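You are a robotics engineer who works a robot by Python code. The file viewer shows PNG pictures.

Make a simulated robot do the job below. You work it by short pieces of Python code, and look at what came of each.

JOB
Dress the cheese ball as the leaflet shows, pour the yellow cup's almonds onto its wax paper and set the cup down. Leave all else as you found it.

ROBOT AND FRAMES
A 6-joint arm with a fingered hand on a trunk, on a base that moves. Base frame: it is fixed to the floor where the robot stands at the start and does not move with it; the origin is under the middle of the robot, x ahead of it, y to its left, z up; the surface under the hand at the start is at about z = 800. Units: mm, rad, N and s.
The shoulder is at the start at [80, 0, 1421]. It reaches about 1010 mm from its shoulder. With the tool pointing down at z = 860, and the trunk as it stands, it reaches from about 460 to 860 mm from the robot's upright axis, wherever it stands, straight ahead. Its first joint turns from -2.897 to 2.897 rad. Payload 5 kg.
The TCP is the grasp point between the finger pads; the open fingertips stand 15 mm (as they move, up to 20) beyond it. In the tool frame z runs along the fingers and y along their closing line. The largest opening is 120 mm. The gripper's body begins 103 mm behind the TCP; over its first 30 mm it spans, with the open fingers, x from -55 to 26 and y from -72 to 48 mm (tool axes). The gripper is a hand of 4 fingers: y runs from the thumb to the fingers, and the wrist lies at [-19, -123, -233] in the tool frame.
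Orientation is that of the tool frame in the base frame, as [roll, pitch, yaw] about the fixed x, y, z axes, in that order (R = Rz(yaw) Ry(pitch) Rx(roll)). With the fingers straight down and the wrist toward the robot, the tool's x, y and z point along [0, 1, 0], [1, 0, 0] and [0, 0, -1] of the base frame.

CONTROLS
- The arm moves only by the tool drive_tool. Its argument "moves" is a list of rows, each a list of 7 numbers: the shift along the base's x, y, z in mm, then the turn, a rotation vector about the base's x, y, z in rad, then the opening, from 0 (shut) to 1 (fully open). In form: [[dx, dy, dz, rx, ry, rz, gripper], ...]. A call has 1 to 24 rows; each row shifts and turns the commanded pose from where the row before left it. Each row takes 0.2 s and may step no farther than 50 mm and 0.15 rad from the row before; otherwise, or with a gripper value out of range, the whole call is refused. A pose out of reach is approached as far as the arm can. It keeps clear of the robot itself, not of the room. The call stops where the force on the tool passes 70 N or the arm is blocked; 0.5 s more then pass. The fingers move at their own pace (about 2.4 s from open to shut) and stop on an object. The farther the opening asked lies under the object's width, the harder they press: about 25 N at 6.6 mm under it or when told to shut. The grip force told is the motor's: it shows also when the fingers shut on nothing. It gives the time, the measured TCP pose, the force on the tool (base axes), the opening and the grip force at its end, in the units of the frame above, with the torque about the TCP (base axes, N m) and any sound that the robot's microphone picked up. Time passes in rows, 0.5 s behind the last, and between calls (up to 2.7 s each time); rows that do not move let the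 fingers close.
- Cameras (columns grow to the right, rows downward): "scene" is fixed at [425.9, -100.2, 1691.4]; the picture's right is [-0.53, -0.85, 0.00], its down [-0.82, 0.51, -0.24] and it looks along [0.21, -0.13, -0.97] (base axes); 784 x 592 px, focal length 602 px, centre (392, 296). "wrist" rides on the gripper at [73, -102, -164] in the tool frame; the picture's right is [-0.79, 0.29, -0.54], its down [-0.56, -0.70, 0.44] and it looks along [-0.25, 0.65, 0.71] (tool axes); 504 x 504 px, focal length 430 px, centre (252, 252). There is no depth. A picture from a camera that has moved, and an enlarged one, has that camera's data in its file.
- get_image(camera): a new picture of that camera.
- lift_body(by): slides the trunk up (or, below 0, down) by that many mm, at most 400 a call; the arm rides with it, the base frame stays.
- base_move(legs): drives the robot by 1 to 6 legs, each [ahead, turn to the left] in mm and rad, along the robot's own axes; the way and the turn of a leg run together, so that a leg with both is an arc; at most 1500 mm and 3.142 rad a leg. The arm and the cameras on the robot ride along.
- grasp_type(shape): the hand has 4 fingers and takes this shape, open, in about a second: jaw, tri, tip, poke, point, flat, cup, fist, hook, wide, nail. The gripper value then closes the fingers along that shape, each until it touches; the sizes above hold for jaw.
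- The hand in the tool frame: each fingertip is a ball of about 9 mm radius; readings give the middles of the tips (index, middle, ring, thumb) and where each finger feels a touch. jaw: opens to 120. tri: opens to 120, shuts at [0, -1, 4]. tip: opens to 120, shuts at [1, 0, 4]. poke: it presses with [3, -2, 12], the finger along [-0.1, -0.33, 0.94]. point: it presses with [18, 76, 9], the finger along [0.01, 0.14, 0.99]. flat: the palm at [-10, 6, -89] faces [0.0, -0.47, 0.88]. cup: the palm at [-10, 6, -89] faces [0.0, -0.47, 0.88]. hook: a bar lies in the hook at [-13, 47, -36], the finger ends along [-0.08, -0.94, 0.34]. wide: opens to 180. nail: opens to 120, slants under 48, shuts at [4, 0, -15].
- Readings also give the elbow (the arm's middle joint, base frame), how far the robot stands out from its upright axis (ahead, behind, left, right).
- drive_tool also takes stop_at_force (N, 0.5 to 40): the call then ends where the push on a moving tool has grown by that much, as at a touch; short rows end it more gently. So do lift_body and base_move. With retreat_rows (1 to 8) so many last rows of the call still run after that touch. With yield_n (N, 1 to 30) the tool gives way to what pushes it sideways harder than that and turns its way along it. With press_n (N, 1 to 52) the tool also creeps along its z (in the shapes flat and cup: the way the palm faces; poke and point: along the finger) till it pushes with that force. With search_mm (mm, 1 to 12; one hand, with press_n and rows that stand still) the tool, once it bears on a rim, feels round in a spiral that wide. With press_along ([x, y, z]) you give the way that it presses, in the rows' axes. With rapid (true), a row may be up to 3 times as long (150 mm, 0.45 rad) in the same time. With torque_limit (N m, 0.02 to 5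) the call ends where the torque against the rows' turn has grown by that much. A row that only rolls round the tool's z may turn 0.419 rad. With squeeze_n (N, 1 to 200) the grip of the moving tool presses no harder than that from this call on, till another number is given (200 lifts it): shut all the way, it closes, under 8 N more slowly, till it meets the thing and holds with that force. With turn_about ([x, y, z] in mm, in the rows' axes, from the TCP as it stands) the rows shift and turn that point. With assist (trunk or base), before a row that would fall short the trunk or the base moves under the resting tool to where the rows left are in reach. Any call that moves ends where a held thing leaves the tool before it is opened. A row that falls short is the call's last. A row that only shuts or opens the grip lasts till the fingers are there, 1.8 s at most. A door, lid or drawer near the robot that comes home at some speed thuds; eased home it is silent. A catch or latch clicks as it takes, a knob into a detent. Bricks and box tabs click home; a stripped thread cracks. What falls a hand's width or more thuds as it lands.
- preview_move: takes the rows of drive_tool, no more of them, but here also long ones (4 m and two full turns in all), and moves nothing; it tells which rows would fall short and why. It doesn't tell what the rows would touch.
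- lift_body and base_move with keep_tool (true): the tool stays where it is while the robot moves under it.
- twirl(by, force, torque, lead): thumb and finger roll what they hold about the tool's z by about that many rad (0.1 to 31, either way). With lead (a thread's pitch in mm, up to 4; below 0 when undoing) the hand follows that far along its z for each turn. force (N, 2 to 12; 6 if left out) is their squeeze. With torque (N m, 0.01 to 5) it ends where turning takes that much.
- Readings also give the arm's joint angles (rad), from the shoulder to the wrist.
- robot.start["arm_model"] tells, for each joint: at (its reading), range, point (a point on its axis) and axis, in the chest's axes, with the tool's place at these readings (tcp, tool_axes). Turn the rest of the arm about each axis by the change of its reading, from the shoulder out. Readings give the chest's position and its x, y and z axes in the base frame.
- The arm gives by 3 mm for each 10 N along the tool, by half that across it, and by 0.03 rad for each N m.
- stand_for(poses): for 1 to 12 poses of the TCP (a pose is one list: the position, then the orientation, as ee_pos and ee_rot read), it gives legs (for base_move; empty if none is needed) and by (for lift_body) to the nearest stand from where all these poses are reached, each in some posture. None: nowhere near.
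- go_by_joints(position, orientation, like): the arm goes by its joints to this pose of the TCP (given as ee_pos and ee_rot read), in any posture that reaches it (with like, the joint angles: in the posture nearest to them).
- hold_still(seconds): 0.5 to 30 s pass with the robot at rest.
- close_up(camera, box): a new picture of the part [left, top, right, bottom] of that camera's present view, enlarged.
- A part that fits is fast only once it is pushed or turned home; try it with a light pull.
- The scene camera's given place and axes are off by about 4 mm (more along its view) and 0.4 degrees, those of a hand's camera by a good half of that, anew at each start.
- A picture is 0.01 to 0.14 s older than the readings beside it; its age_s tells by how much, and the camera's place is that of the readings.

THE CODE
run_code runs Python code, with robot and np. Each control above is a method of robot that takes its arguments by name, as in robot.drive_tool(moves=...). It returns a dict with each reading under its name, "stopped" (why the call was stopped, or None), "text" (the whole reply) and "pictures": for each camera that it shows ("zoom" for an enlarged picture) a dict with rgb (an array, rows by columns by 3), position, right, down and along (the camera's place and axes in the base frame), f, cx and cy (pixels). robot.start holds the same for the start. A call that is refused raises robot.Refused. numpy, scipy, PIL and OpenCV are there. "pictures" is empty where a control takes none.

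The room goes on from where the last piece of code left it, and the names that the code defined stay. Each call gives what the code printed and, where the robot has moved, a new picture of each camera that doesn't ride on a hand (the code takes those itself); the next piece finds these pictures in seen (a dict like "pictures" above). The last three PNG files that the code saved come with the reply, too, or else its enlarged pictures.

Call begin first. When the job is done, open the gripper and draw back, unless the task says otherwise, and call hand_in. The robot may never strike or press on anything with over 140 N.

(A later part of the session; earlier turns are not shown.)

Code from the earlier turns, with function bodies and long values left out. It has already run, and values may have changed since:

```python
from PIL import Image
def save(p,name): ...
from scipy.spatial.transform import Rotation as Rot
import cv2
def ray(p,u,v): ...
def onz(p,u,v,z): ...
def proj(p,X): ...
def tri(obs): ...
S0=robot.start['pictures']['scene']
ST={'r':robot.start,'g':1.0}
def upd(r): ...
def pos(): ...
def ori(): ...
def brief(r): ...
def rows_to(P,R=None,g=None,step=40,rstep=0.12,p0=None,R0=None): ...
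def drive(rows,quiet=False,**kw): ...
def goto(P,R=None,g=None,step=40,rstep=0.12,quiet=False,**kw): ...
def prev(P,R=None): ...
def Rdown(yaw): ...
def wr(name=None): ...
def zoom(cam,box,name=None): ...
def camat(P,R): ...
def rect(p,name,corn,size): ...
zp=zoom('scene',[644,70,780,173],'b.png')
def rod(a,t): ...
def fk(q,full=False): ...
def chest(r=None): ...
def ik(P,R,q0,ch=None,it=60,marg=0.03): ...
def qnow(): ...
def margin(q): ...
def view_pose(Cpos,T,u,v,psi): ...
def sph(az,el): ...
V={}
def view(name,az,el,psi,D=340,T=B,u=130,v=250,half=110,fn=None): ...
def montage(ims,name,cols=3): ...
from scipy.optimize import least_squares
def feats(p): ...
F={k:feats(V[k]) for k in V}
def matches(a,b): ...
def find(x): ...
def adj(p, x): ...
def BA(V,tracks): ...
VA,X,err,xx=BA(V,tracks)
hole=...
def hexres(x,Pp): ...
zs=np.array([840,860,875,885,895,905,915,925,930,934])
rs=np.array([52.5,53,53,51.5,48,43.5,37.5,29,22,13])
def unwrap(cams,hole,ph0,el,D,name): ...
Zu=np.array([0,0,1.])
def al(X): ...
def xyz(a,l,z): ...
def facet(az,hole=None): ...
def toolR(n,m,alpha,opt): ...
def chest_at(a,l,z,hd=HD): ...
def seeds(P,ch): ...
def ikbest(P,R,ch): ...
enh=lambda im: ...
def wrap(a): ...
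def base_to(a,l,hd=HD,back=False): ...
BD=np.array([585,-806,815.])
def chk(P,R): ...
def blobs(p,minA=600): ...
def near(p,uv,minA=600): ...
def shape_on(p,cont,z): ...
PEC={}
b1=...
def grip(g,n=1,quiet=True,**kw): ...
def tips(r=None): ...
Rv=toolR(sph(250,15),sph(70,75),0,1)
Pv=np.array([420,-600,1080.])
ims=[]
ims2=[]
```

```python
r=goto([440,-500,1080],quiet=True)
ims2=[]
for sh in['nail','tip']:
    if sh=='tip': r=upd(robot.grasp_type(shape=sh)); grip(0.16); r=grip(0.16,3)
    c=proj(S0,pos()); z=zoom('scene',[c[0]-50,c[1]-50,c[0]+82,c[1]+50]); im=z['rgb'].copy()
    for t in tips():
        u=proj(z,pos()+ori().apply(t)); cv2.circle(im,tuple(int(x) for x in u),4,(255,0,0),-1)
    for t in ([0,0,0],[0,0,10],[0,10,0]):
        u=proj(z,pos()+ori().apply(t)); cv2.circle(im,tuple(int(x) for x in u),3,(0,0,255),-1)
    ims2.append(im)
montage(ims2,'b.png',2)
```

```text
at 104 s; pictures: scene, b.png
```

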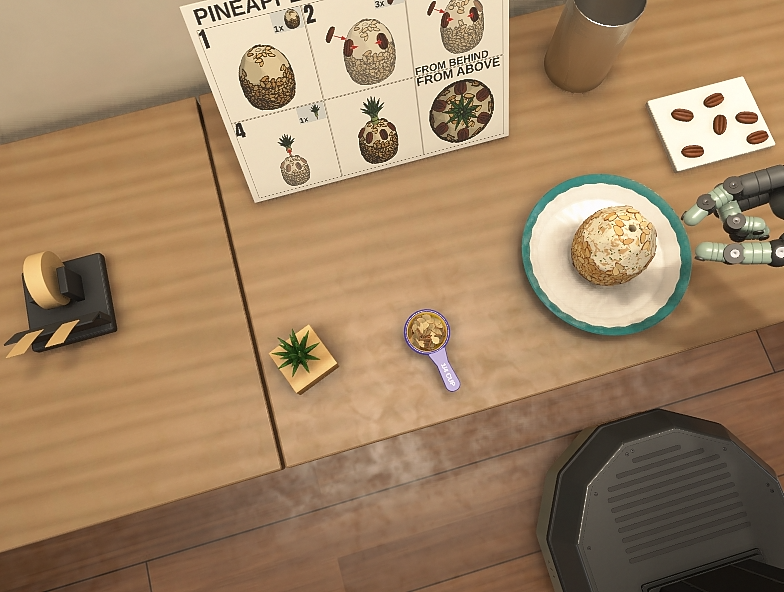

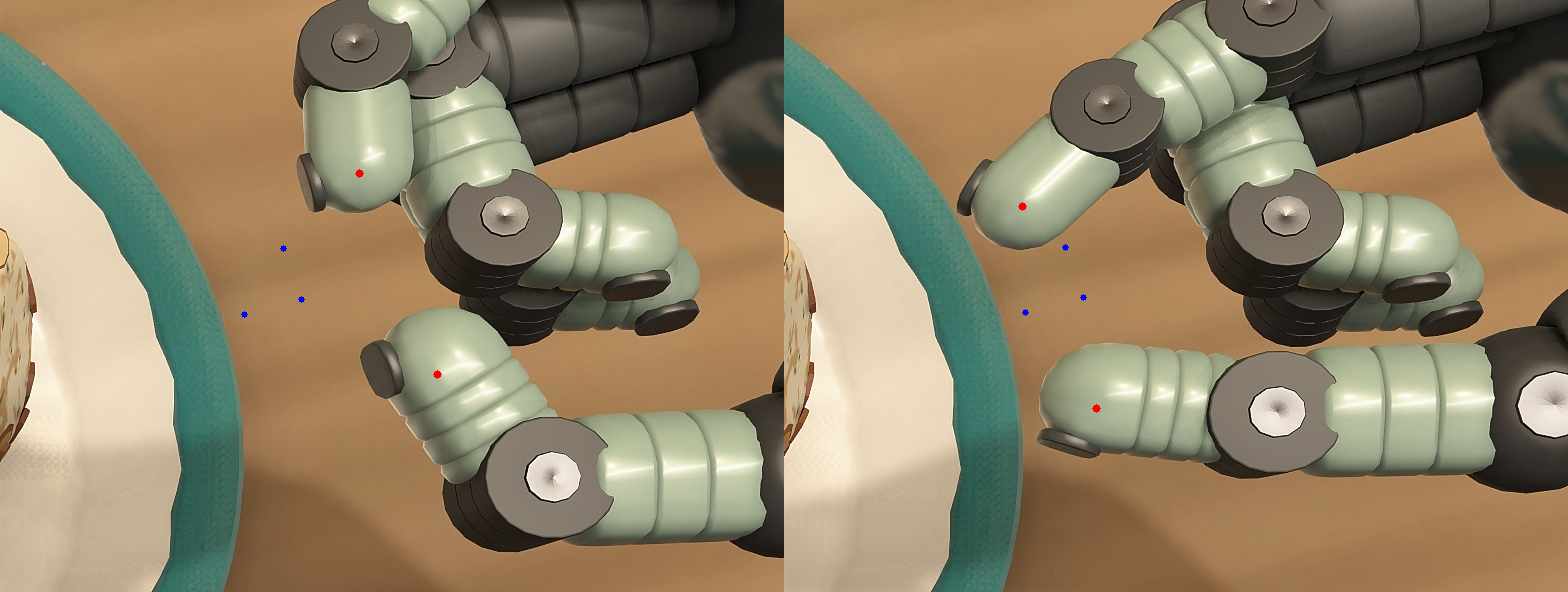

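```python
GP=np.array([1.0,-1.0,4.3])
def tcp_for(X,R,gp=None): return np.array(X,float)-R.apply(GP if gp is None else gp)
def fine(P,R,tol=0.7,n=3,**kw):
    r=goto(P,R,quiet=True,**kw)
    for i in range(n):
        if r['stopped']: break
        if np.linalg.norm(pos()-P)<tol and (R*ori().inv()).magnitude()<0.01: break
        r=drive(rows_to(P,R)+[[0,0,0,0,0,0,ST['g']]],quiet=True)
    if 'out of reach' in r['text']: brief(r)
    return r
def overlay(z,pts,col=(255,0,0),im=None):
    im=z['rgb'].copy() if im is None else im
    for X in pts:
        u=proj(z,X); cv2.circle(im,(int(round(u[0])),int(round(u[1]))),3,col,-1)
    return im
r=goto([500,-680,1030],Rdown(-0.5),quiet=True)
r=grip(0.28,2)
X6,a6=PEC['P6']; Rp=toolR(Zu,sph(a6,0),0,1)
r=fine(tcp_for([X6[0],X6[1],845],Rp),Rp); brief(r); print(tips())
z=zoom('wrist',[150,250,350,450]); b=near(z,proj(z,X6)); print(shape_on(z,b[1],814.5),X6)
Image.fromarray(overlay(z,[X6]+[pos()+ori().apply(t) for t in tips()])).save('a.png')
```

```text
clock:116.8 | ee_pos:[560.2, -748.8, 850.7] | ee_rot:[3.138, -0.005, 1.055] | ft_force:[0.6, 0.1, -1.1] | moment:[-0.02, -0.02, -0.01] | opening:29.6 | grip_force:0.1 | joint angles:[-0.009, 0.26, 0.0, 1.386, -0.168, -1.016, 0.284] | elbow:[115.2, -613.3, 1098.9] | STOP: None
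    joints allow a turn about the tool's z of: [1.571, -1.745]
(array([-0.2, 25.9,  5.5]), array([  0.1, -26.7,   4.6]))
(array([ 563.06 , -746.861]), np.float64(80.66899164639815), np.float64(34.7142862250962), np.float64(22.24889496632511)) [ 560.287 -749.853  814.337]
at 117 s; pictures: scene, a.png
```

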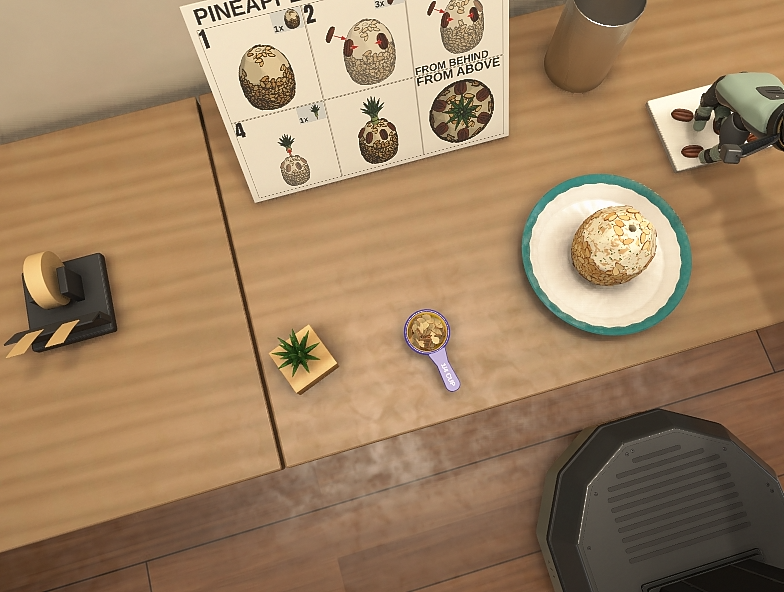

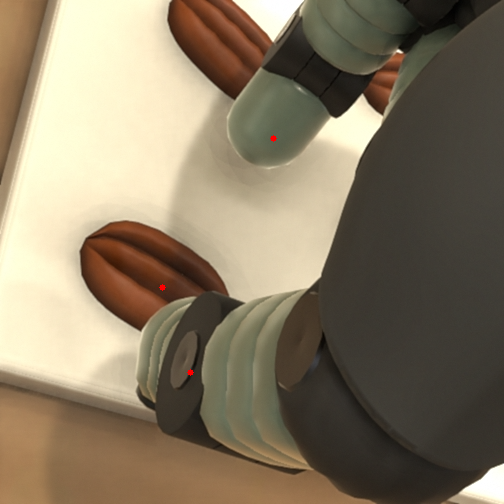

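```python
def touch(dirv,dist,step=0.6,F=2.0,quiet=False):
    dirv=np.array(dirv,float); n=int(np.ceil(dist/step)); r=None
    rows=[list(map(float,dirv*step))+[0,0,0,ST['g']]]*n
    return drive(rows,quiet=quiet,stop_at_force=F)
def still(s=1.0):
    r=upd(robot.hold_still(seconds=s)); return r
r=goto(tcp_for([X6[0],X6[1],827],Rp),Rp,step=10)
r=still(); print(r['text'])
r=touch([0,0,-1],12)
r=still(); print(r['text'])
z=zoom('wrist',[150,250,350,450]); Image.fromarray(overlay(z,[X6]+[pos()+ori().apply(t) for t in tips()])).save('a.png')
```

```text
clock:117.6 | ee_pos:[559.6, -752.8, 832.8] | ee_rot:[-3.136, 0.003, 1.055] | ft_force:[-0.3, 0.2, -0.7] | moment:[-0.01, -0.04, 0.0] | opening:29.6 | grip_force:0.1 | joint angles:[-0.005, 0.271, 0.0, 1.318, -0.176, -0.97, 0.29] | elbow:[116.5, -615.1, 1097.4] | STOP: None
    joints allow a turn about the tool's z of: [1.396, -1.571]
clock: 118.6
ee_pos: [559.9, -752.9, 832.6]
ee_rot: [-3.136, 0.003, 1.055]
ft_force: [-0.3, 0.1, 0.8]
mean force: [-0.08, 0.13, 0.13]
moment: [0.01, -0.01, -0.05]
opening: 29.6
grip_force: 0.1
shape: tip
fingertips: [[-0.2, 25.9, 5.5], [-12.7, -4.0, -54.5], [-33.4, -8.3, -64.8], [0.1, -26.7, 4.6]]
joint angles: [-0.005, 0.272, 0.0, 1.316, -0.176, -0.969, 0.29]
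elbow: [118.0, -615.1, 1095.1]
trunk travel left (down, up): [-759.0, 81.0]
robot x, y, heading: [-104.3, -555.6, -0.282]
stands out: [747.0, 296.0, 338.0, 338.0]
chest position: [-101.0, -553.3, 1479.5]
chest axes: [[0.9605, -0.2782, -0.0001], [0.2782, 0.9605, 0.0], [0.0001, 0.0, 1.0]]
clock:120.9 | ee_pos:[561.4, -752.3, 828.0] | ee_rot:[-3.136, 0.003, 1.055] | ft_force:[-0.2, 0.6, 0.5] | moment:[0.03, 0.01, -0.01] | opening:34.4 | grip_force:0.0 | joint angles:[-0.005, 0.274, 0.0, 1.302, -0.178, -0.956, 0.293] | elbow:[118.0, -617.8, 1101.1] | STOP: stopped in row 9: the force on the tool changed by as much as was asked; the commanded pose now lies on the row's line, as far along as the tool got
    joints allow a turn about the tool's z of: [1.396, -1.571] / stopped in row 9: the force on the tool changed by as much as was asked; the commanded pose now lies on the row's line, as far along as the tool got
clock: 121.9
ee_pos: [561.6, -752.4, 828.1]
ee_rot: [-3.136, 0.003, 1.055]
ft_force: [0.1, -0.4, 0.5]
mean force: [-0.22, 0.23, 0.04]
moment: [-0.03, 0.01, 0.02]
opening: 34.5
grip_force: 0.1
shape: tip
fingertips: [[1.2, 26.1, 3.2], [-12.7, -4.0, -54.5], [-33.4, -8.3, -64.8], [0.1, -26.7, 4.6]]
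joint angles: [-0.005, 0.274, 0.0, 1.302, -0.178, -0.956, 0.293]
elbow: [119.6, -617.5, 1097.7]
trunk travel left (down, up): [-759.0, 81.0]
robot x, y, heading: [-104.3, -555.6, -0.282]
stands out: [750.0, 296.0, 338.0, 338.0]
chest position: [-101.1, -553.3, 1479.5]
chest axes: [[0.9605, -0.2782, 0.0], [0.2782, 0.9605, 0.0], [0.0, 0.0, 1.0]]
at 122 s; pictures: scene, a.png
```

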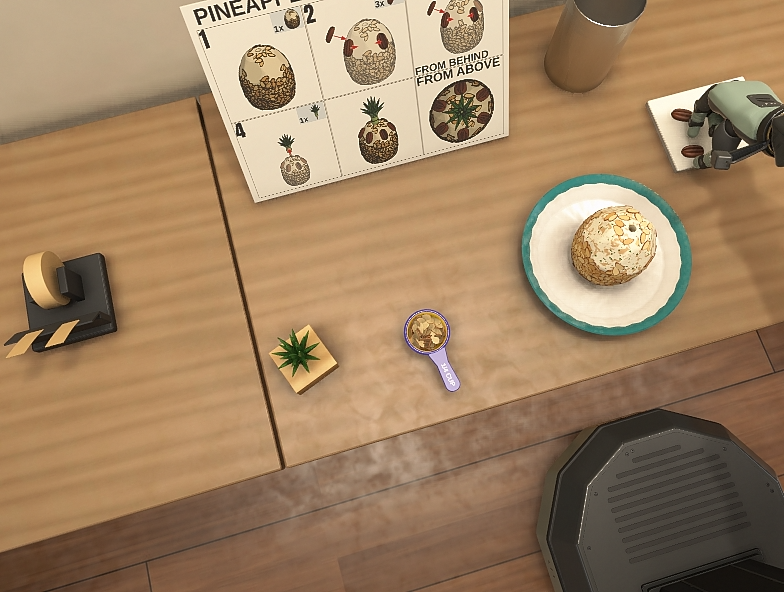

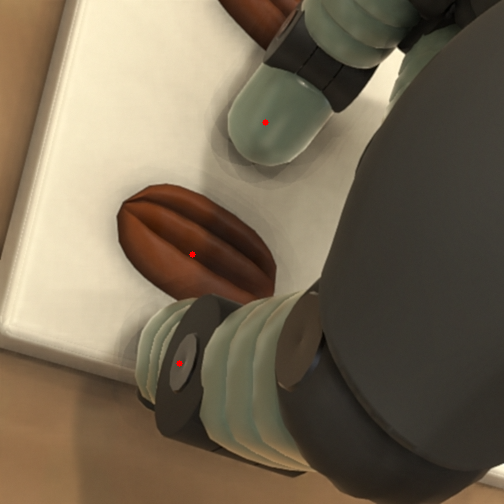

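```python
def fkpos(r=None):
    r=r or ST['r']; p,_=fk(np.array(r['joint angles'])); return np.array(r['chest position'])+np.array(r['chest axes']).T@p
for i in range(6):
    r=drive([[0,0,-0.7,0,0,0,ST['g']]]+[[0,0,0,0,0,0,ST['g']]]*3,quiet=True,stop_at_force=4)
    t=[l for l in r['text'].split('\n') if 'touch' in l or 'mean' in l]
    print(r['ee_pos'],fkpos(),r['ft_force'],t,tips())
    if abs(r['ft_force'][2])>2.5: break
print(r.keys())
```

```text
[561.6, -752.4, 828.0] [ 559.88  -752.945  827.672] [0.0, -0.2, -0.2] ['mean force: [-0.29, 0.03, 0.01]'] (array([ 1.2, 26.1,  3.2]), array([  0.1, -26.7,   4.6]))
[558.8, -751.4, 827.8] [ 559.104 -752.29   827.501] [-0.5, 0.4, 3.9] ['mean force: [0.26, 0.03, 2.59]', 'touch: [[4.2, 28.4, 15.7], -, -, -]'] (array([ 0.4, 26. ,  5.1]), array([  0.1, -26.7,   4.6]))
dict_keys(['stopped', 'text', 'clock', 'ee_pos', 'ee_rot', 'ft_force', 'mean force', 'moment', 'opening', 'grip_force', 'shape', 'fingertips', 'touch', 'joint angles', 'elbow', "joints allow a turn about the tool's z of", 'trunk travel left (down, up)', 'robot x, y, heading', 'stands out', 'chest position', 'chest axes', 'pictures'])
at 124 s; pictures: scene
```

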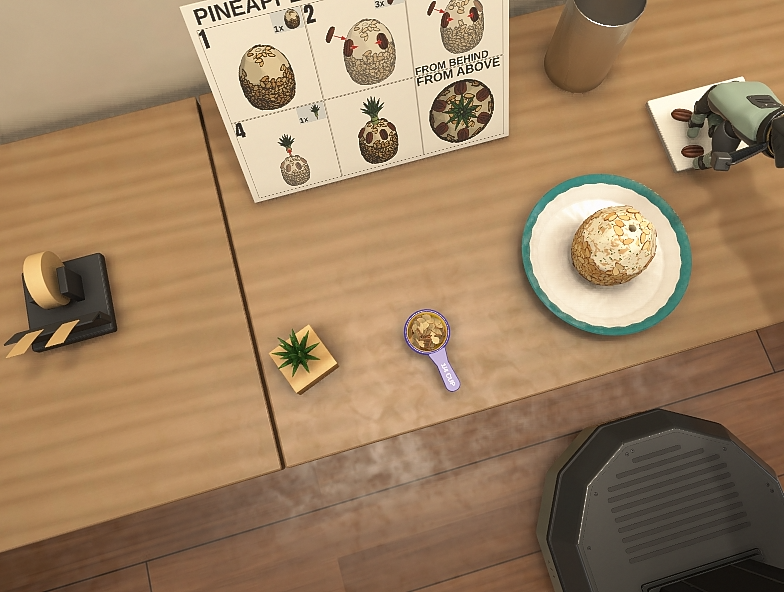

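```python
def show(r=None):
    r=r or ST['r']; print(r['ee_pos'],'F',r.get('mean force',r['ft_force']),'op',r['opening'],'gf',r['grip_force'],tips(r),'touch',r.get('touch'),r['stopped'])
r=drive([[0,0,0.7,0,0,0,0.28]],quiet=True); show()
r=drive([[0,0,0,0,0,0,0.0]]*6,quiet=True,squeeze_n=5); show()
r=still(1); show()
z1=zoom('wrist',[170,270,330,430])
r=drive([[0,0,3,0,0,0,0.0]]*8,quiet=True); show()
z2=zoom('wrist',[170,270,330,430]); montage([z1['rgb'],z2['rgb']],'a.png',2)
```

```text
[559.9, -751.5, 827.8] F [0.2, -0.2, -0.3] op 33.2 gf 0.0 (array([ 0. , 25.5,  4.9]), array([  0.1, -26.7,   4.6])) touch None None
[561.1, -752.2, 829.5] F [0.17, -0.15, 2.66] op 2.8 gf 5.6 (array([3.1, 6.3, 4.1]), array([-0.2, -9.9,  3.2])) touch [[1.6, 1.6, 7.2], None, None, [0.1, -7.1, 8.0]] None
[561.1, -752.2, 829.5] F [-0.4, 0.28, 4.35] op 2.8 gf 4.7 (array([3.1, 6.3, 4.1]), array([-0.2, -9.9,  3.2])) touch [[1.7, 2.1, 6.8], None, None, [0.6, -6.6, 8.4]] None
clock:129.2 | ee_pos:[560.5, -752.9, 836.2] | ee_rot:[-3.137, 0.004, 1.055] | ft_force:[-1.0, -0.2, 0.2] | moment:[0.02, 0.0, 0.01] | opening:0.0 | grip_force:4.5 | joint angles:[-0.005, 0.271, 0.0, 1.332, -0.175, -0.984, 0.288] | elbow:[118.5, -616.9, 1098.5] | STOP: stopped in row 5: the held thing left the tool; the commanded pose is now the measured one
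    joints allow a turn about the tool's z of: [1.396, -1.571] / stopped in row 5: the held thing left the tool; the commanded pose is now the measured one
[560.5, -752.9, 836.2] F [-1.0, -0.2, 0.2] op 0.0 gf 4.5 (array([2.5, 4.6, 5. ]), array([-0.2, -9.3,  4.3])) touch None stopped in row 5: the held thing left the tool; the commanded pose is now the measured one
at 129 s; pictures: scene, a.png
```

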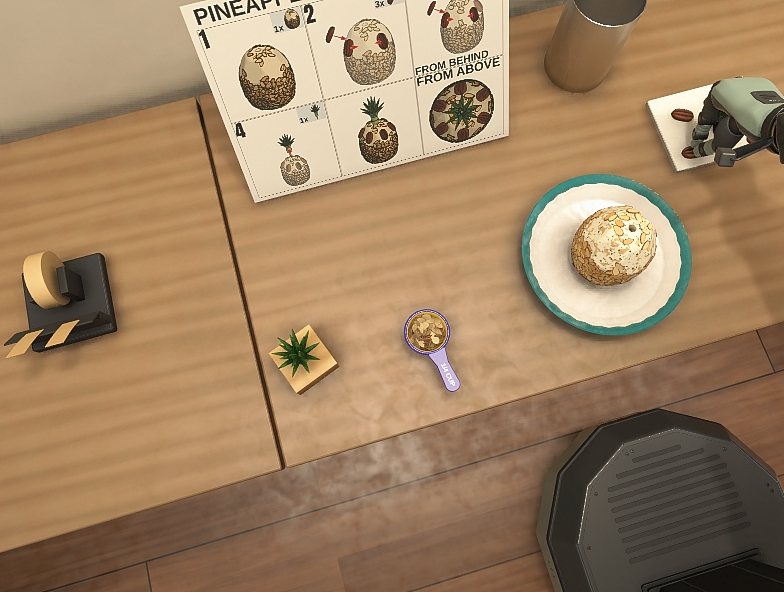

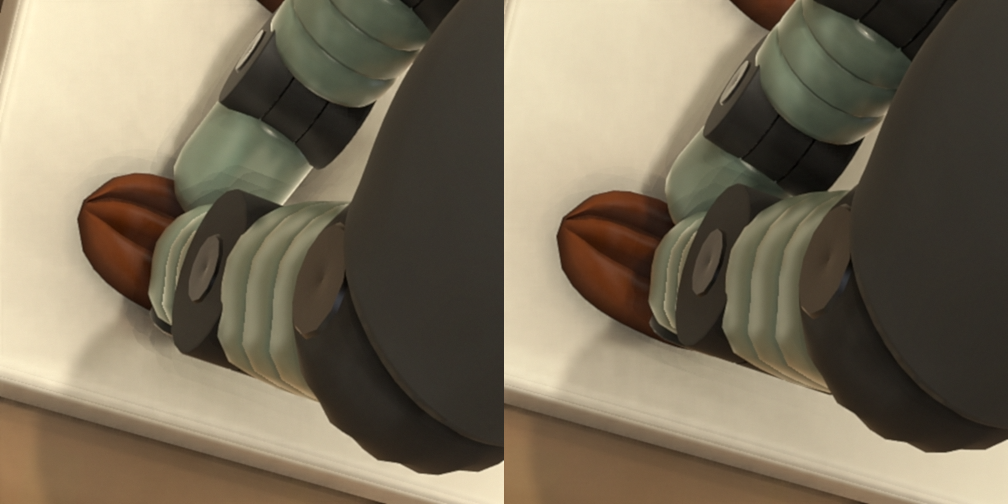

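```python
# filtered estimate of the commanded pose
def resync(): ST['C']=(pos()+fkpos())/2; ST['CR']=ori()
resync()
def drive(rows,quiet=True,**kw):
    r=None
    for i in range(0,len(rows),24):
        ch=[list(map(float,x)) for x in rows[i:i+24]]
        r=upd(robot.drive_tool(moves=ch,**kw)); ST['g']=ch[-1][6]
        bad=r['stopped'] or 'out of reach' in r['text'] or 'press_n' in kw or 'yield_n' in kw or 'turn_about' in kw
        if bad: resync()
        else:
            for x in ch:
                ST['C']=ST['C']+x[:3]; ST['CR']=Rot.from_rotvec(x[3:6])*ST['CR']
            big=sum(np.linalg.norm(x[:3])+200*np.linalg.norm(x[3:6]) for x in ch)
            K=0.5 if big>60 else (0.25 if big>3 else 0.0)
            ST['C']+=K*((pos()+fkpos())/2-ST['C']); ST['CR']=Rot.from_rotvec(K*(ori()*ST['CR'].inv()).as_rotvec())*ST['CR']
        if r['stopped'] or 'out of reach' in r['text']: brief(r); return r
    if not quiet: brief(r)
    return r
def goto(P,R=None,g=None,step=40,rstep=0.12,quiet=True,**kw):
    return drive(rows_to(P,R,g,step,rstep,p0=ST['C'],R0=ST['CR']),quiet=quiet,**kw)
def rel(d,step=10,**kw): return goto(ST['C']+np.array(d,float),step=step,**kw)
r=rel([0,0,45]); r=upd(robot.grasp_type(shape='nail')); r=grip(0.26,2); r=grip(0.26,3); show()
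GPN=np.array([3.2,-0.7,-6.0])
r=goto(tcp_for([X6[0],X6[1],855],Rp,GPN)+Rp.apply([-25,-5,0]),Rp); still(0.5)
z=zoom('wrist',[90,230,330,470],'a.png'); b=near(z,proj(z,X6)); print(shape_on(z,b[1],816),X6, ST['C'],pos())
```

```text
[560.3, -753.5, 882.4] F [0.03, -0.03, 0.05] op 31.9 gf 0.0 (array([  3.3,  25.4, -14.5]), array([  3.3, -26.6, -16.1])) touch None None
(array([ 559.887, -749.308]), np.float64(69.21445926905069), np.float64(35.08533133585064), np.float64(21.45944812717312)) [ 560.287 -749.853  814.337] [ 542.067 -771.832  848.887] [ 541.  -770.2  849.3]
at 137 s; pictures: scene, a.png
```

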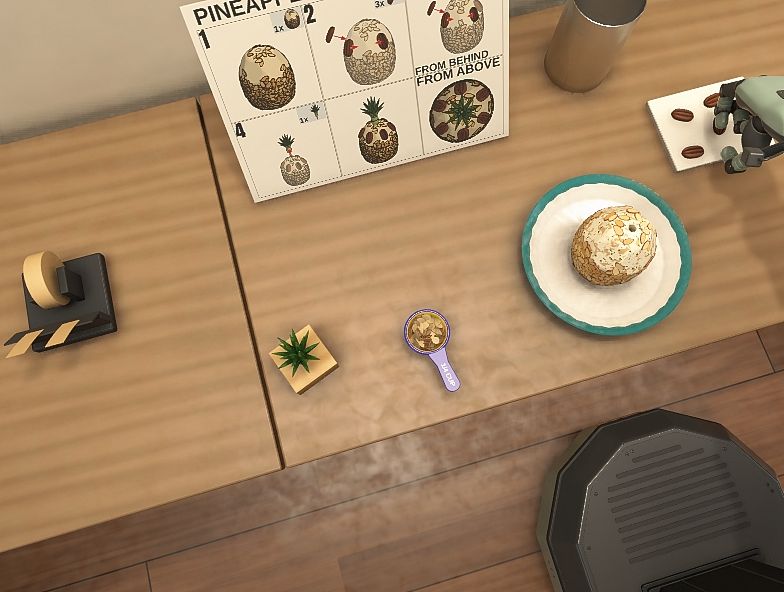

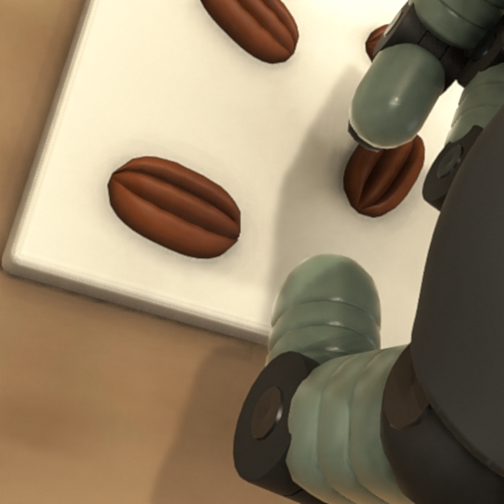

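```python
DIRS=np.array([[np.cos(t),np.sin(t)] for t in np.linspace(0,2*np.pi,32,endpoint=False)])
TH=np.linspace(0,2*np.pi,48,endpoint=False)
def pec_pts(sp):
    a,b,e,H,h1,s0a,s0b,s2a,s2b,s3a,s3b=sp
    cx=np.sign(np.cos(TH))*np.abs(np.cos(TH))**(2/e); sy=np.sign(np.sin(TH))*np.abs(np.sin(TH))**(2/e)
    return np.vstack([np.c_[a*sa*cx,b*sb*sy,0*cx+h] for sa,sb,h in [(s0a,s0b,0),(1,1,h1),(s2a,s2b,h1+(H-h1)*0.6),(s3a,s3b,H)]])
def projs(p,X):
    X=X-p['position']; z=X@p['along']; return np.c_[p['cx']+p['f']*(X@p['right'])/z, p['cy']+p['f']*(X@p['down'])/z]
def sup_res(p,cont,X):
    return ((projs(p,X)@DIRS.T).max(0)-((cont@DIRS.T).max(0)+0.5))*np.linalg.norm(X[0]-p['position'])/p['f']
def place(pts,x,y,z,ang): return Rot.from_euler('z',ang,degrees=True).apply(pts)+[x,y,z]
OB=[]
vs=[V['p1'],V['p2'],V['p3'],zp]
for i,nm in enumerate(PEC):
    for j,p in enumerate(vs):
        if (nm=='P5' and j==0): continue
        OB.append((i,j,near(p,proj(p,PEC[nm][0]))[1]))
def f(x):
    pts=pec_pts(x[:11]); zb_=x[11]; ps=x[12:30].reshape(6,3); off=x[30:].reshape(4,3)
    return np.concatenate([sup_res(vs[j],c,place(pts,ps[i,0],ps[i,1],zb_,ps[i,2])+off[j]) for i,j,c in OB]+[off.ravel()*0.3])
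x0=np.r_[[17.3,9.5,2.4,8,3,.85,.85,.9,.85,.6,.5],811,np.array([[*PEC[n][0][:2],PEC[n][1]] for n in PEC]).ravel(),np.zeros(12)]
s=least_squares(f,x0,loss='soft_l1',f_scale=0.3); print(s.x[:12],np.std(s.fun)); print(s.x[12:30].reshape(6,3)); print(s.x[30:].reshape(4,3))
SP=s.x[:11]; PP=pec_pts(SP); ZB=s.x[11]
PEC={n:s.x[12:30].reshape(6,3)[i] for i,n in enumerate(PEC)}
def fitpec(p,guess,zb=None):
    zb=ZB if zb is None else zb
    c=near(p,proj(p,[guess[0],guess[1],zb+4]))[1]
    o=least_squares(lambda x:sup_res(p,c,place(PP,x[0],x[1],zb,x[2])),guess,loss='soft_l1',f_scale=0.3)
    return o.x,np.std(o.fun)
print(fitpec(z,PEC['P6']),fitpec(z,PEC['P6'],812))
```

```text
[ 17.521   9.796   2.355   8.193   0.004   0.999   1.005   0.949   0.991   0.6     0.5   811.612] 0.2895702666825852
[[ 619.834 -776.259   46.196]
 [ 614.027 -836.817   84.643]
 [ 574.656 -816.908  137.244]
 [ 560.789 -862.002   55.035]
 [ 524.547 -853.531   74.067]
 [ 560.321 -749.648   60.213]]
[[ 0.669 -1.374 -0.838]
 [-0.769 -1.968 -0.125]
 [ 0.062  1.391  0.409]
 [ 1.785  0.3    1.115]]
(array([ 560.521, -750.322,   65.971]), np.float64(0.12536454594672722)) (array([ 560.389, -750.146,   66.01 ]), np.float64(0.1263304563268626))
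at 137 s; pictures: none, as the robot has not moved
```

```python
def sync(): ST['C']=pos(); ST['CR']=ori()
def gox(P,R=None,g=None,step=40,rstep=0.12,**kw):   # exact relative move, no filtering
    R=ST['CR'] if R is None else R
    r=goto(P,R,g,step,rstep,**kw)
    if not(r['stopped'] or 'out of reach' in r['text']): ST['C']=np.array(P,float); ST['CR']=R
    return r
pe,_=fitpec(z,PEC['P6']); sync()
Rp=toolR(Zu,sph(pe[2],0),0,1)
r=gox(tcp_for([pe[0],pe[1],ZB+25],Rp,GPN),Rp,step=15)
r=gox(tcp_for([pe[0],pe[1],ZB+5],Rp,GPN),Rp,step=6); show()
z1=zoom('wrist',[170,250,330,410])
r=touch([0,0,-1],10,step=0.5,F=2.5,quiet=True); r=still(1); show()
z2=zoom('wrist',[170,250,330,410]); montage([z1['rgb'],z2['rgb']],'a.png',2)
```

```text
[561.8, -756.3, 810.6] F [0.0, -0.1, -0.5] op 31.9 gf 0.1 (array([  3.3,  25.4, -14.5]), array([  3.3, -26.6, -16.1])) touch None None
clock:142.4 | ee_pos:[560.9, -755.6, 807.9] | ee_rot:[3.141, 0.001, 1.15] | ft_force:[-1.2, 0.3, 1.3] | moment:[0.0, -0.05, 0.01] | opening:31.6 | grip_force:0.1 | joint angles:[0.026, 0.284, 0.0, 1.22, -0.087, -0.864, 0.145] | elbow:[121.0, -623.7, 1100.9] | STOP: stopped in row 13: the force on the tool changed by as much as was asked; the commanded pose now lies on the row's line, as far along as the tool got
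    touch: [[8.4, 19.8, -6.4], -, -, -] / joints allow a turn about the tool's z of: [1.396, -1.222] / stopped in row 13: the force on the tool changed by as much as was asked; the commanded pose now lies on the row's line, as far along as the tool got
[561.0, -755.6, 808.2] F [-0.53, 0.6, 2.09] op 30.8 gf 0.0 (array([  3.4,  25.2, -15.3]), array([  3.3, -26.6, -16.1])) touch [[7.5, 19.8, -5.0], None, None, None] None
at 143 s; pictures: scene, a.png
```

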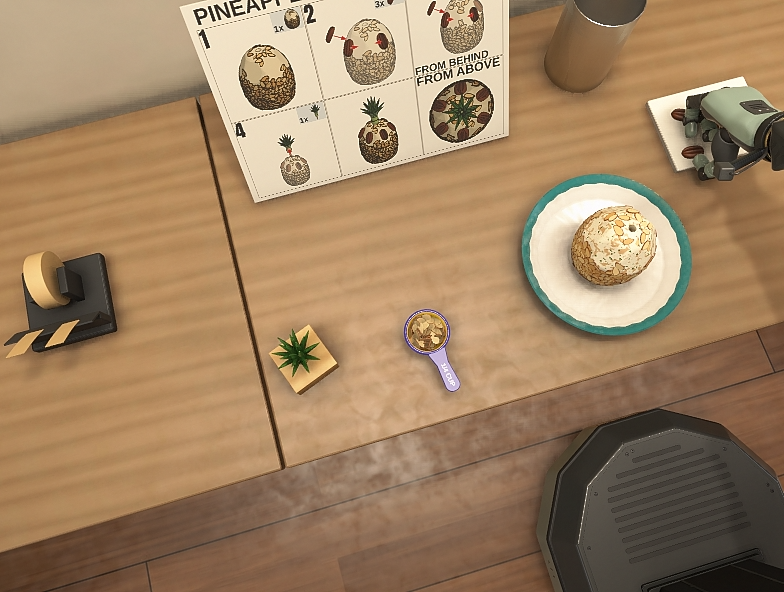

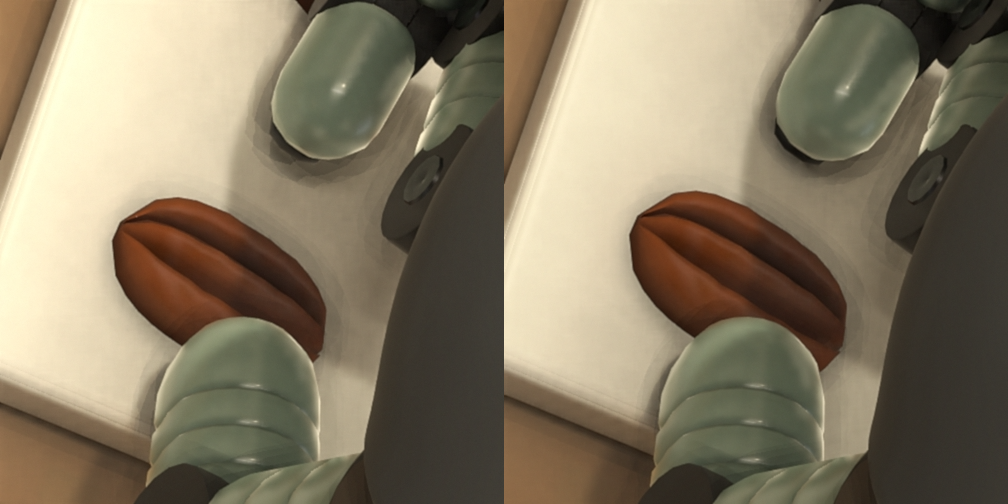

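```python
r=drive([[0,0,0,0,0,0,0.0]]*6,squeeze_n=5,press_n=2); show()
r=still(1); show()
z1=zoom('wrist',[170,250,330,410])
r=drive([[0,0,4,0,0,0,0.0]]*8); r=still(1); show()
z2=zoom('wrist',[170,250,330,410]); montage([z1['rgb'],z2['rgb']],'a.png',2)
```

```text
[560.7, -755.2, 808.0] F [-0.34, 0.14, 2.06] op 11.3 gf 4.8 (array([  5.9,  13.4, -13.9]), array([  3.1, -18.7, -16.4])) touch [[0.8, 7.4, -6.9], None, None, [-0.7, -11.8, -8.5]] None
[560.7, -755.2, 808.0] F [0.13, 0.22, 2.13] op 11.3 gf 5.3 (array([  5.9,  13.4, -13.9]), array([  3.1, -18.7, -16.4])) touch [[1.0, 7.7, -7.0], None, None, [-1.0, -12.6, -7.8]] None
[562.1, -756.2, 837.0] F [0.09, 0.0, -0.01] op 12.1 gf 5.1 (array([  4.1,  12.8, -14.5]), array([  2.5, -19.5, -16.8])) touch [[-0.3, 5.8, -7.9], None, None, [0.5, -12.7, -7.5]] None
at 150 s; pictures: scene, a.png
```

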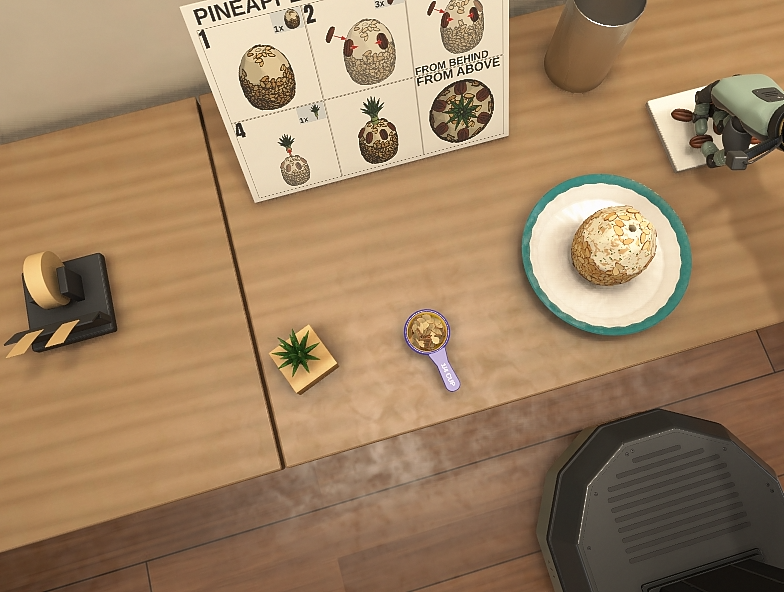

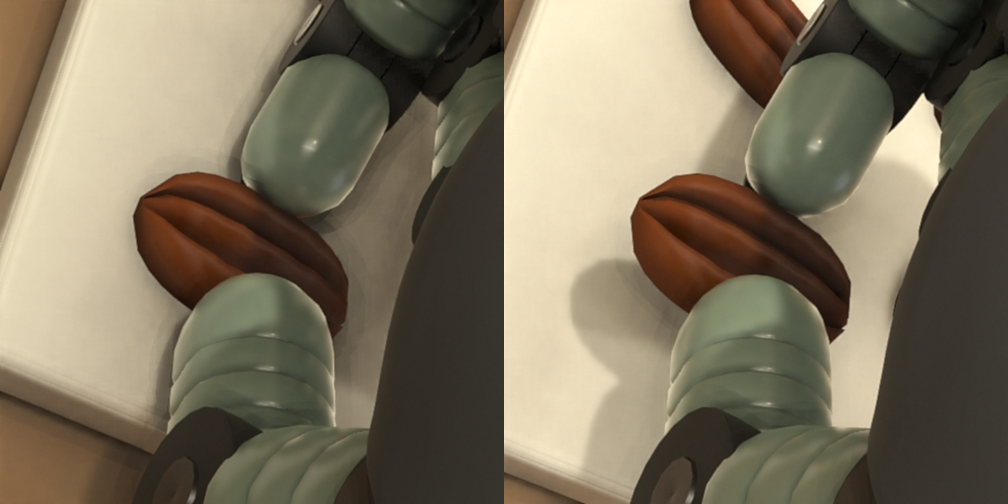

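```python
r=rel([0,0,120],step=20)
c,n,m=facet(223.7); Rf=toolR(n,m,0,1)
Pv=np.array([430,-640,1000.]); print(chk(Pv,Rf), chk(tcp_for(c+40*n,Rf,GPN),Rf))
r=goto(Pv,Rf,step=25,rstep=0.08)
r=goto([445,-585,985],Rf,step=20); r=still(0.5); show()
cc=proj(S0,pos()); zs_=zoom('scene',[cc[0]-66,cc[1]-50,cc[0]+66,cc[1]+50],'a.png')
w=wr('b.png')
```

```text
(True, 0.5) (True, 0.73)
clock:155.0 | ee_pos:[438.1, -647.2, 997.1] | ee_rot:[3.113, -0.983, 0.812] | ft_force:[0.3, 0.0, 0.4] | moment:[-0.03, 0.0, 0.0] | opening:11.5 | grip_force:5.3 | joint angles:[0.232, -0.284, 0.0, 2.056, 0.693, -0.848, 0.408] | elbow:[-92.4, -538.3, 1078.8] | STOP: None
    touch: [[-1.2, 6.6, -7.1], -, -, [-0.2, -13.0, -6.8]] / out of reach, approached as far as the arm can: row 14 (row 14: the arm would meet the robot's body; short by 10.0 mm and 0.07 rad) / joints allow a turn about the tool's z of: [1.571, -2.443]
clock:155.4 | ee_pos:[438.5, -645.9, 998.4] | ee_rot:[3.113, -0.983, 0.813] | ft_force:[0.3, -0.5, -0.8] | moment:[0.03, 0.02, 0.0] | opening:11.5 | grip_force:5.2 | joint angles:[0.229, -0.284, 0.0, 2.056, 0.691, -0.848, 0.41] | elbow:[-91.4, -540.5, 1079.0] | STOP: None
    touch: [[-0.9, 5.5, -6.2], -, -, [-1.0, -11.9, -7.1]] / out of reach, approached as far as the arm can: row 1 (row 1: the arm would meet the robot's body; short by 15.0 mm and 0.017 rad) / joints allow a turn about the tool's z of: [1.571, -2.443]
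[438.7, -645.9, 998.3] F [-0.2, 0.16, -0.01] op 11.5 gf 5.3 (array([  4.1,  12.8, -14.5]), array([  3.4, -19. , -15.1])) touch [[-1.5, 5.7, -6.7], None, None, [-1.7, -11.5, -6.5]] None
Traceback (most recent call last):
  File "code33", line 7, in <module>
    cc=proj(S0,pos()); zs_=zoom('scene',[cc[0]-66,cc[1]-50,cc[0]+66,cc[1]+50],'a.png')
                           ~~~~^^^^^^^^^^^^^^^^^^^^^^^^^^^^^^^^^^^^^^^^^^^^^^^^^^^^^^^
  File "code4", line 39, in zoom
    p=robot.close_up(camera=cam,box=[int(b) for b in box])['pictures']['zoom']
      ~~~~~~~~~~~~~~^^^^^^^^^^^^^^^^^^^^^^^^^^^^^^^^^^^^^^
Refused: 827 is not a number from 0 to 784
at 156 s; pictures: scene
```

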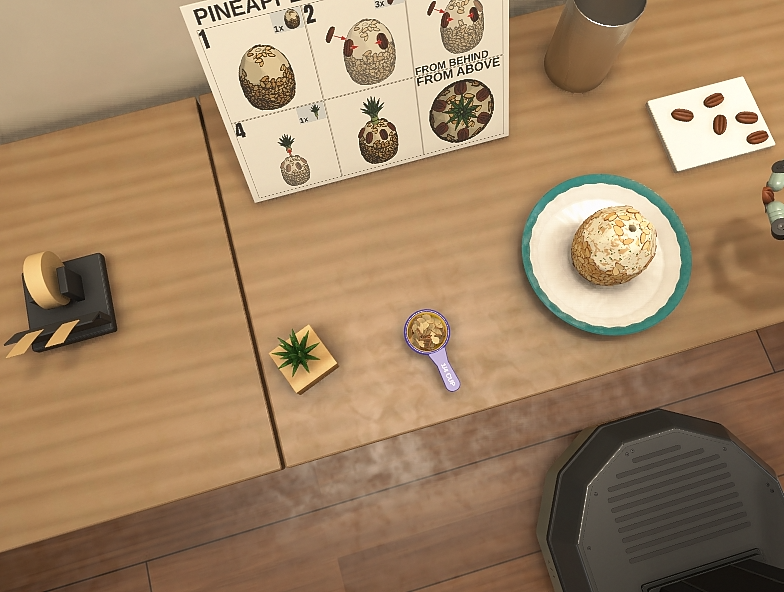

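```python
def legs(L_,**kw):
    r=upd(robot.base_move(legs=L_,**kw)); resync(); x,y,h=r['robot x, y, heading']; print('base',al([x,y,0]),np.degrees(h),r['stopped']); return r
def lift(by,**kw):
    r=upd(robot.lift_body(by=by,**kw)); resync(); print('chest z',r['chest position'][2],r['stopped']); return r
r=legs([[-110,0]]); show()
print(ik(tcp_for(c+40*n,Rf,GPN),Rf,qnow()),ik(tcp_for(c,Rf,GPN),Rf,qnow()))
prev([445,-585,985],Rf)
r=goto([445,-585,985],Rf,step=20); r=still(0.5); show()
def szoom(X,hw=66,name=None):
    cc=proj(S0,X); hh=hw*592/784; x0=np.clip(cc[0]-hw,0,784-2*hw); y0=np.clip(cc[1]-hh,0,592-2*hh)
    return zoom('scene',[x0,y0,x0+2*hw,y0+2*hh],name)
zs_=szoom(pos(),name='a.png')
w=wr('b.png')
```

```text
base [ -46.432 -558.792    0.   ] -16.04281826366305 None
[335.1, -616.2, 997.7] F [-0.3, 0.0, 0.1] op 11.5 gf 5.2 (array([  4.1,  12.8, -14.5]), array([  3.4, -19. , -15.1])) touch [[-1.1, 6.6, -7.4], None, None, [-0.8, -12.0, -6.6]] None
(array([-0.04 , -0.075,  0.   ,  1.605,  0.623, -0.466,  0.547]), True) (array([-0.12 , -0.017,  0.   ,  1.485,  0.557, -0.369,  0.626]), True)
every row is in reach
fingertips at the last pose, as now bent (base frame): [[447.0, -602.0, 996.0], [397.0, -628.0, 1009.0], [382.0, -638.0, 994.0], [424.0, -580.0, 995.0]]
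[445.4, -584.2, 983.8] F [-0.2, 0.36, -0.07] op 11.5 gf 4.1 (array([  4.1,  12.8, -14.5]), array([  3.4, -19. , -15.1])) touch [[-0.6, 6.3, -7.0], None, None, [-0.4, -12.3, -6.7]] None
at 160 s; pictures: scene, a.png, b.png
```

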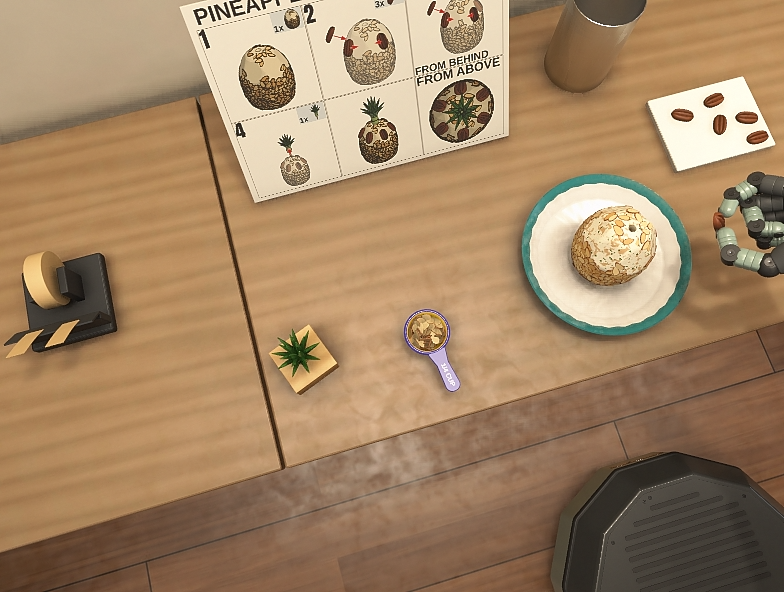

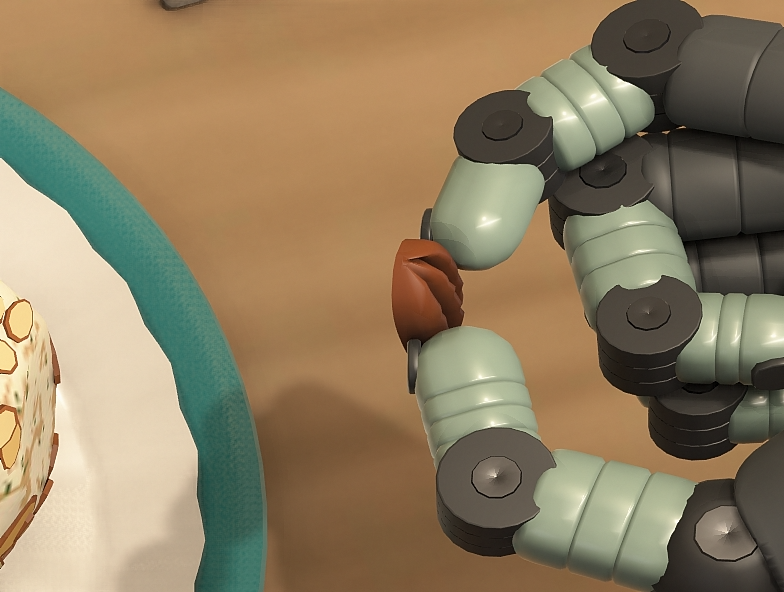

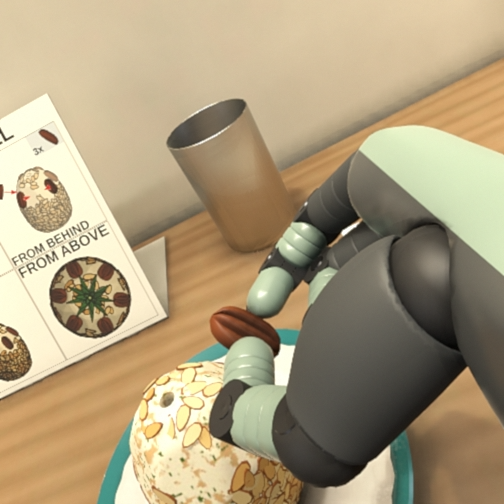

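```python
H0=hole.copy()   # reference pose of the ball: hole at H0, yaw 0
NF=np.array([sph(43.7+60*k,30) for k in range(6)])
def inside(Xl):  # Xl relative to hole, reference orientation; >0 outside
    z=Xl[...,2]+934; r_=np.hypot(Xl[...,0],Xl[...,1])
    d1=(r_-np.interp(z,zs,rs))*0.8; d2=((Xl-[0,0,-28])@NF.T).max(-1)-34.3
    return np.maximum(np.maximum(d1,d2),np.maximum(Xl[...,2],835-z))
def backproj(p,uv,Hh,yaw=0):
    D=p['along']+np.outer((uv[:,0]-p['cx'])/p['f'],p['right'])+np.outer((uv[:,1]-p['cy'])/p['f'],p['down']); D/=np.linalg.norm(D,axis=1)[:,None]
    Ri=Rot.from_euler('z',-yaw,degrees=True); O=Ri.apply(p['position']-Hh); D=Ri.apply(D)
    t=np.full(len(uv),np.linalg.norm(O)-130)
    for i in range(80): t+=0.8*np.clip(inside(O+D*t[:,None]),-5,15)
    X=O+D*t[:,None]; ok=(np.abs(inside(X))<0.1)
    N=np.stack([(inside(X+e)-inside(X-e)) for e in np.eye(3)],-1); N/=np.linalg.norm(N,axis=1)[:,None]+1e-9
    return X,ok&((-(N*D).sum(1))>0.4)
DB=[]
def add_db(p,Hh,yaw=0,f_=None):
    uv,d=f_ or feats(p); X,ok=backproj(p,uv,Hh,yaw); DB.append((X[ok],d[ok]))
for k in VA: add_db(VA[k],H0,0,F[k])
def locate(p,H=None,yaw=None,verbose=True):
    H=BALL['H'] if H is None else H; yaw=BALL['yaw'] if yaw is None else yaw
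    uv,d=feats(p); U=[];Xs=[]; bf=cv2.BFMatcher()
    for X,dd in DB:
        for a,b in bf.knnMatch(d,dd,k=2):
            if a.distance<0.75*b.distance: U.append(uv[a.queryIdx]);Xs.append(X[a.trainIdx])
    U=np.array(U);Xs=np.array(Xs); sc=np.linalg.norm(H-p['position'])/p['f']
    def f(x,s): return np.r_[((projs(p,Rot.from_euler('z',x[3],degrees=True).apply(Xs[s])+x[:3])-U[s])*sc).ravel(),(x[2]-H[2])*0.3,(x[3]-yaw)*0.05]
    x=np.r_[H,yaw]; s=np.ones(len(U),bool)
    for fs in (5,1.5,0.4): x=least_squares(f,x,args=(s,),loss='cauchy',f_scale=fs).x
    e=np.linalg.norm(f(x,s)[:-2].reshape(-1,2),axis=1); s=e<1.0
    if verbose: print('locate',x,'inliers',s.sum(),'of',len(U),'med',np.median(e[s]).round(2) if s.any() else None)
    return x,s.sum()
BALL=dict(H=H0.copy(),yaw=0.)
def intool(p):
    R=ori(); q=dict(p); q['position']=R.inv().apply(p['position']-pos())
    for k in('right','down','along'): q[k]=R.inv().apply(p[k])
    return q
def held_pts(x,zb,tilt=0):  # pecan in the tool frame: x,y,angle; base at tool z=zb
    Q=Rot.from_euler('z',x[2],degrees=True).apply(PP*[1,1,-1]); return Rot.from_euler('y',tilt,degrees=True).apply(Q)+[x[0],x[1],zb]
def fitheld(p,zb=-4,tilt=0,x0=(3,-3,0),name=None):
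    q=intool(p); c_=near(q,proj(q,[3,-3,-8]))[1]
    o=least_squares(lambda x:sup_res(q,c_,held_pts(x,zb,tilt)),x0,loss='cauchy',f_scale=0.2)
    if name:
        im=p['rgb'].copy(); h=cv2.convexHull(projs(q,held_pts(o.x,zb,tilt)).astype(np.int32)); cv2.polylines(im,[h],True,(0,255,0),1); Image.fromarray(im).save(name)
    return o.x,np.median(np.abs(o.fun))
z=zoom('wrist',[170,250,330,410]); hx,e=fitheld(z,name='c.png'); print(hx,e)
gp=np.array([hx[0],hx[1],-4])
r=goto(tcp_for(c+30*n,Rf,gp),Rf,step=15); r=still(0.5)
z=zoom('wrist',[90,220,370,500],'b.png'); x,ni=locate(z)
zs_=szoom(c,name='a.png'); locate(zs_)
```

```text
[ 5.637  0.122 -8.933] 0.17525736840572267
locate [ 497.344 -523.87   933.838    0.099] inliers 1294 of 2304 med 0.18
locate [ 496.417 -516.62   942.532    0.206] inliers 1382 of 5244 med 0.18
at 162 s; pictures: scene, c.png, b.png, a.png
```

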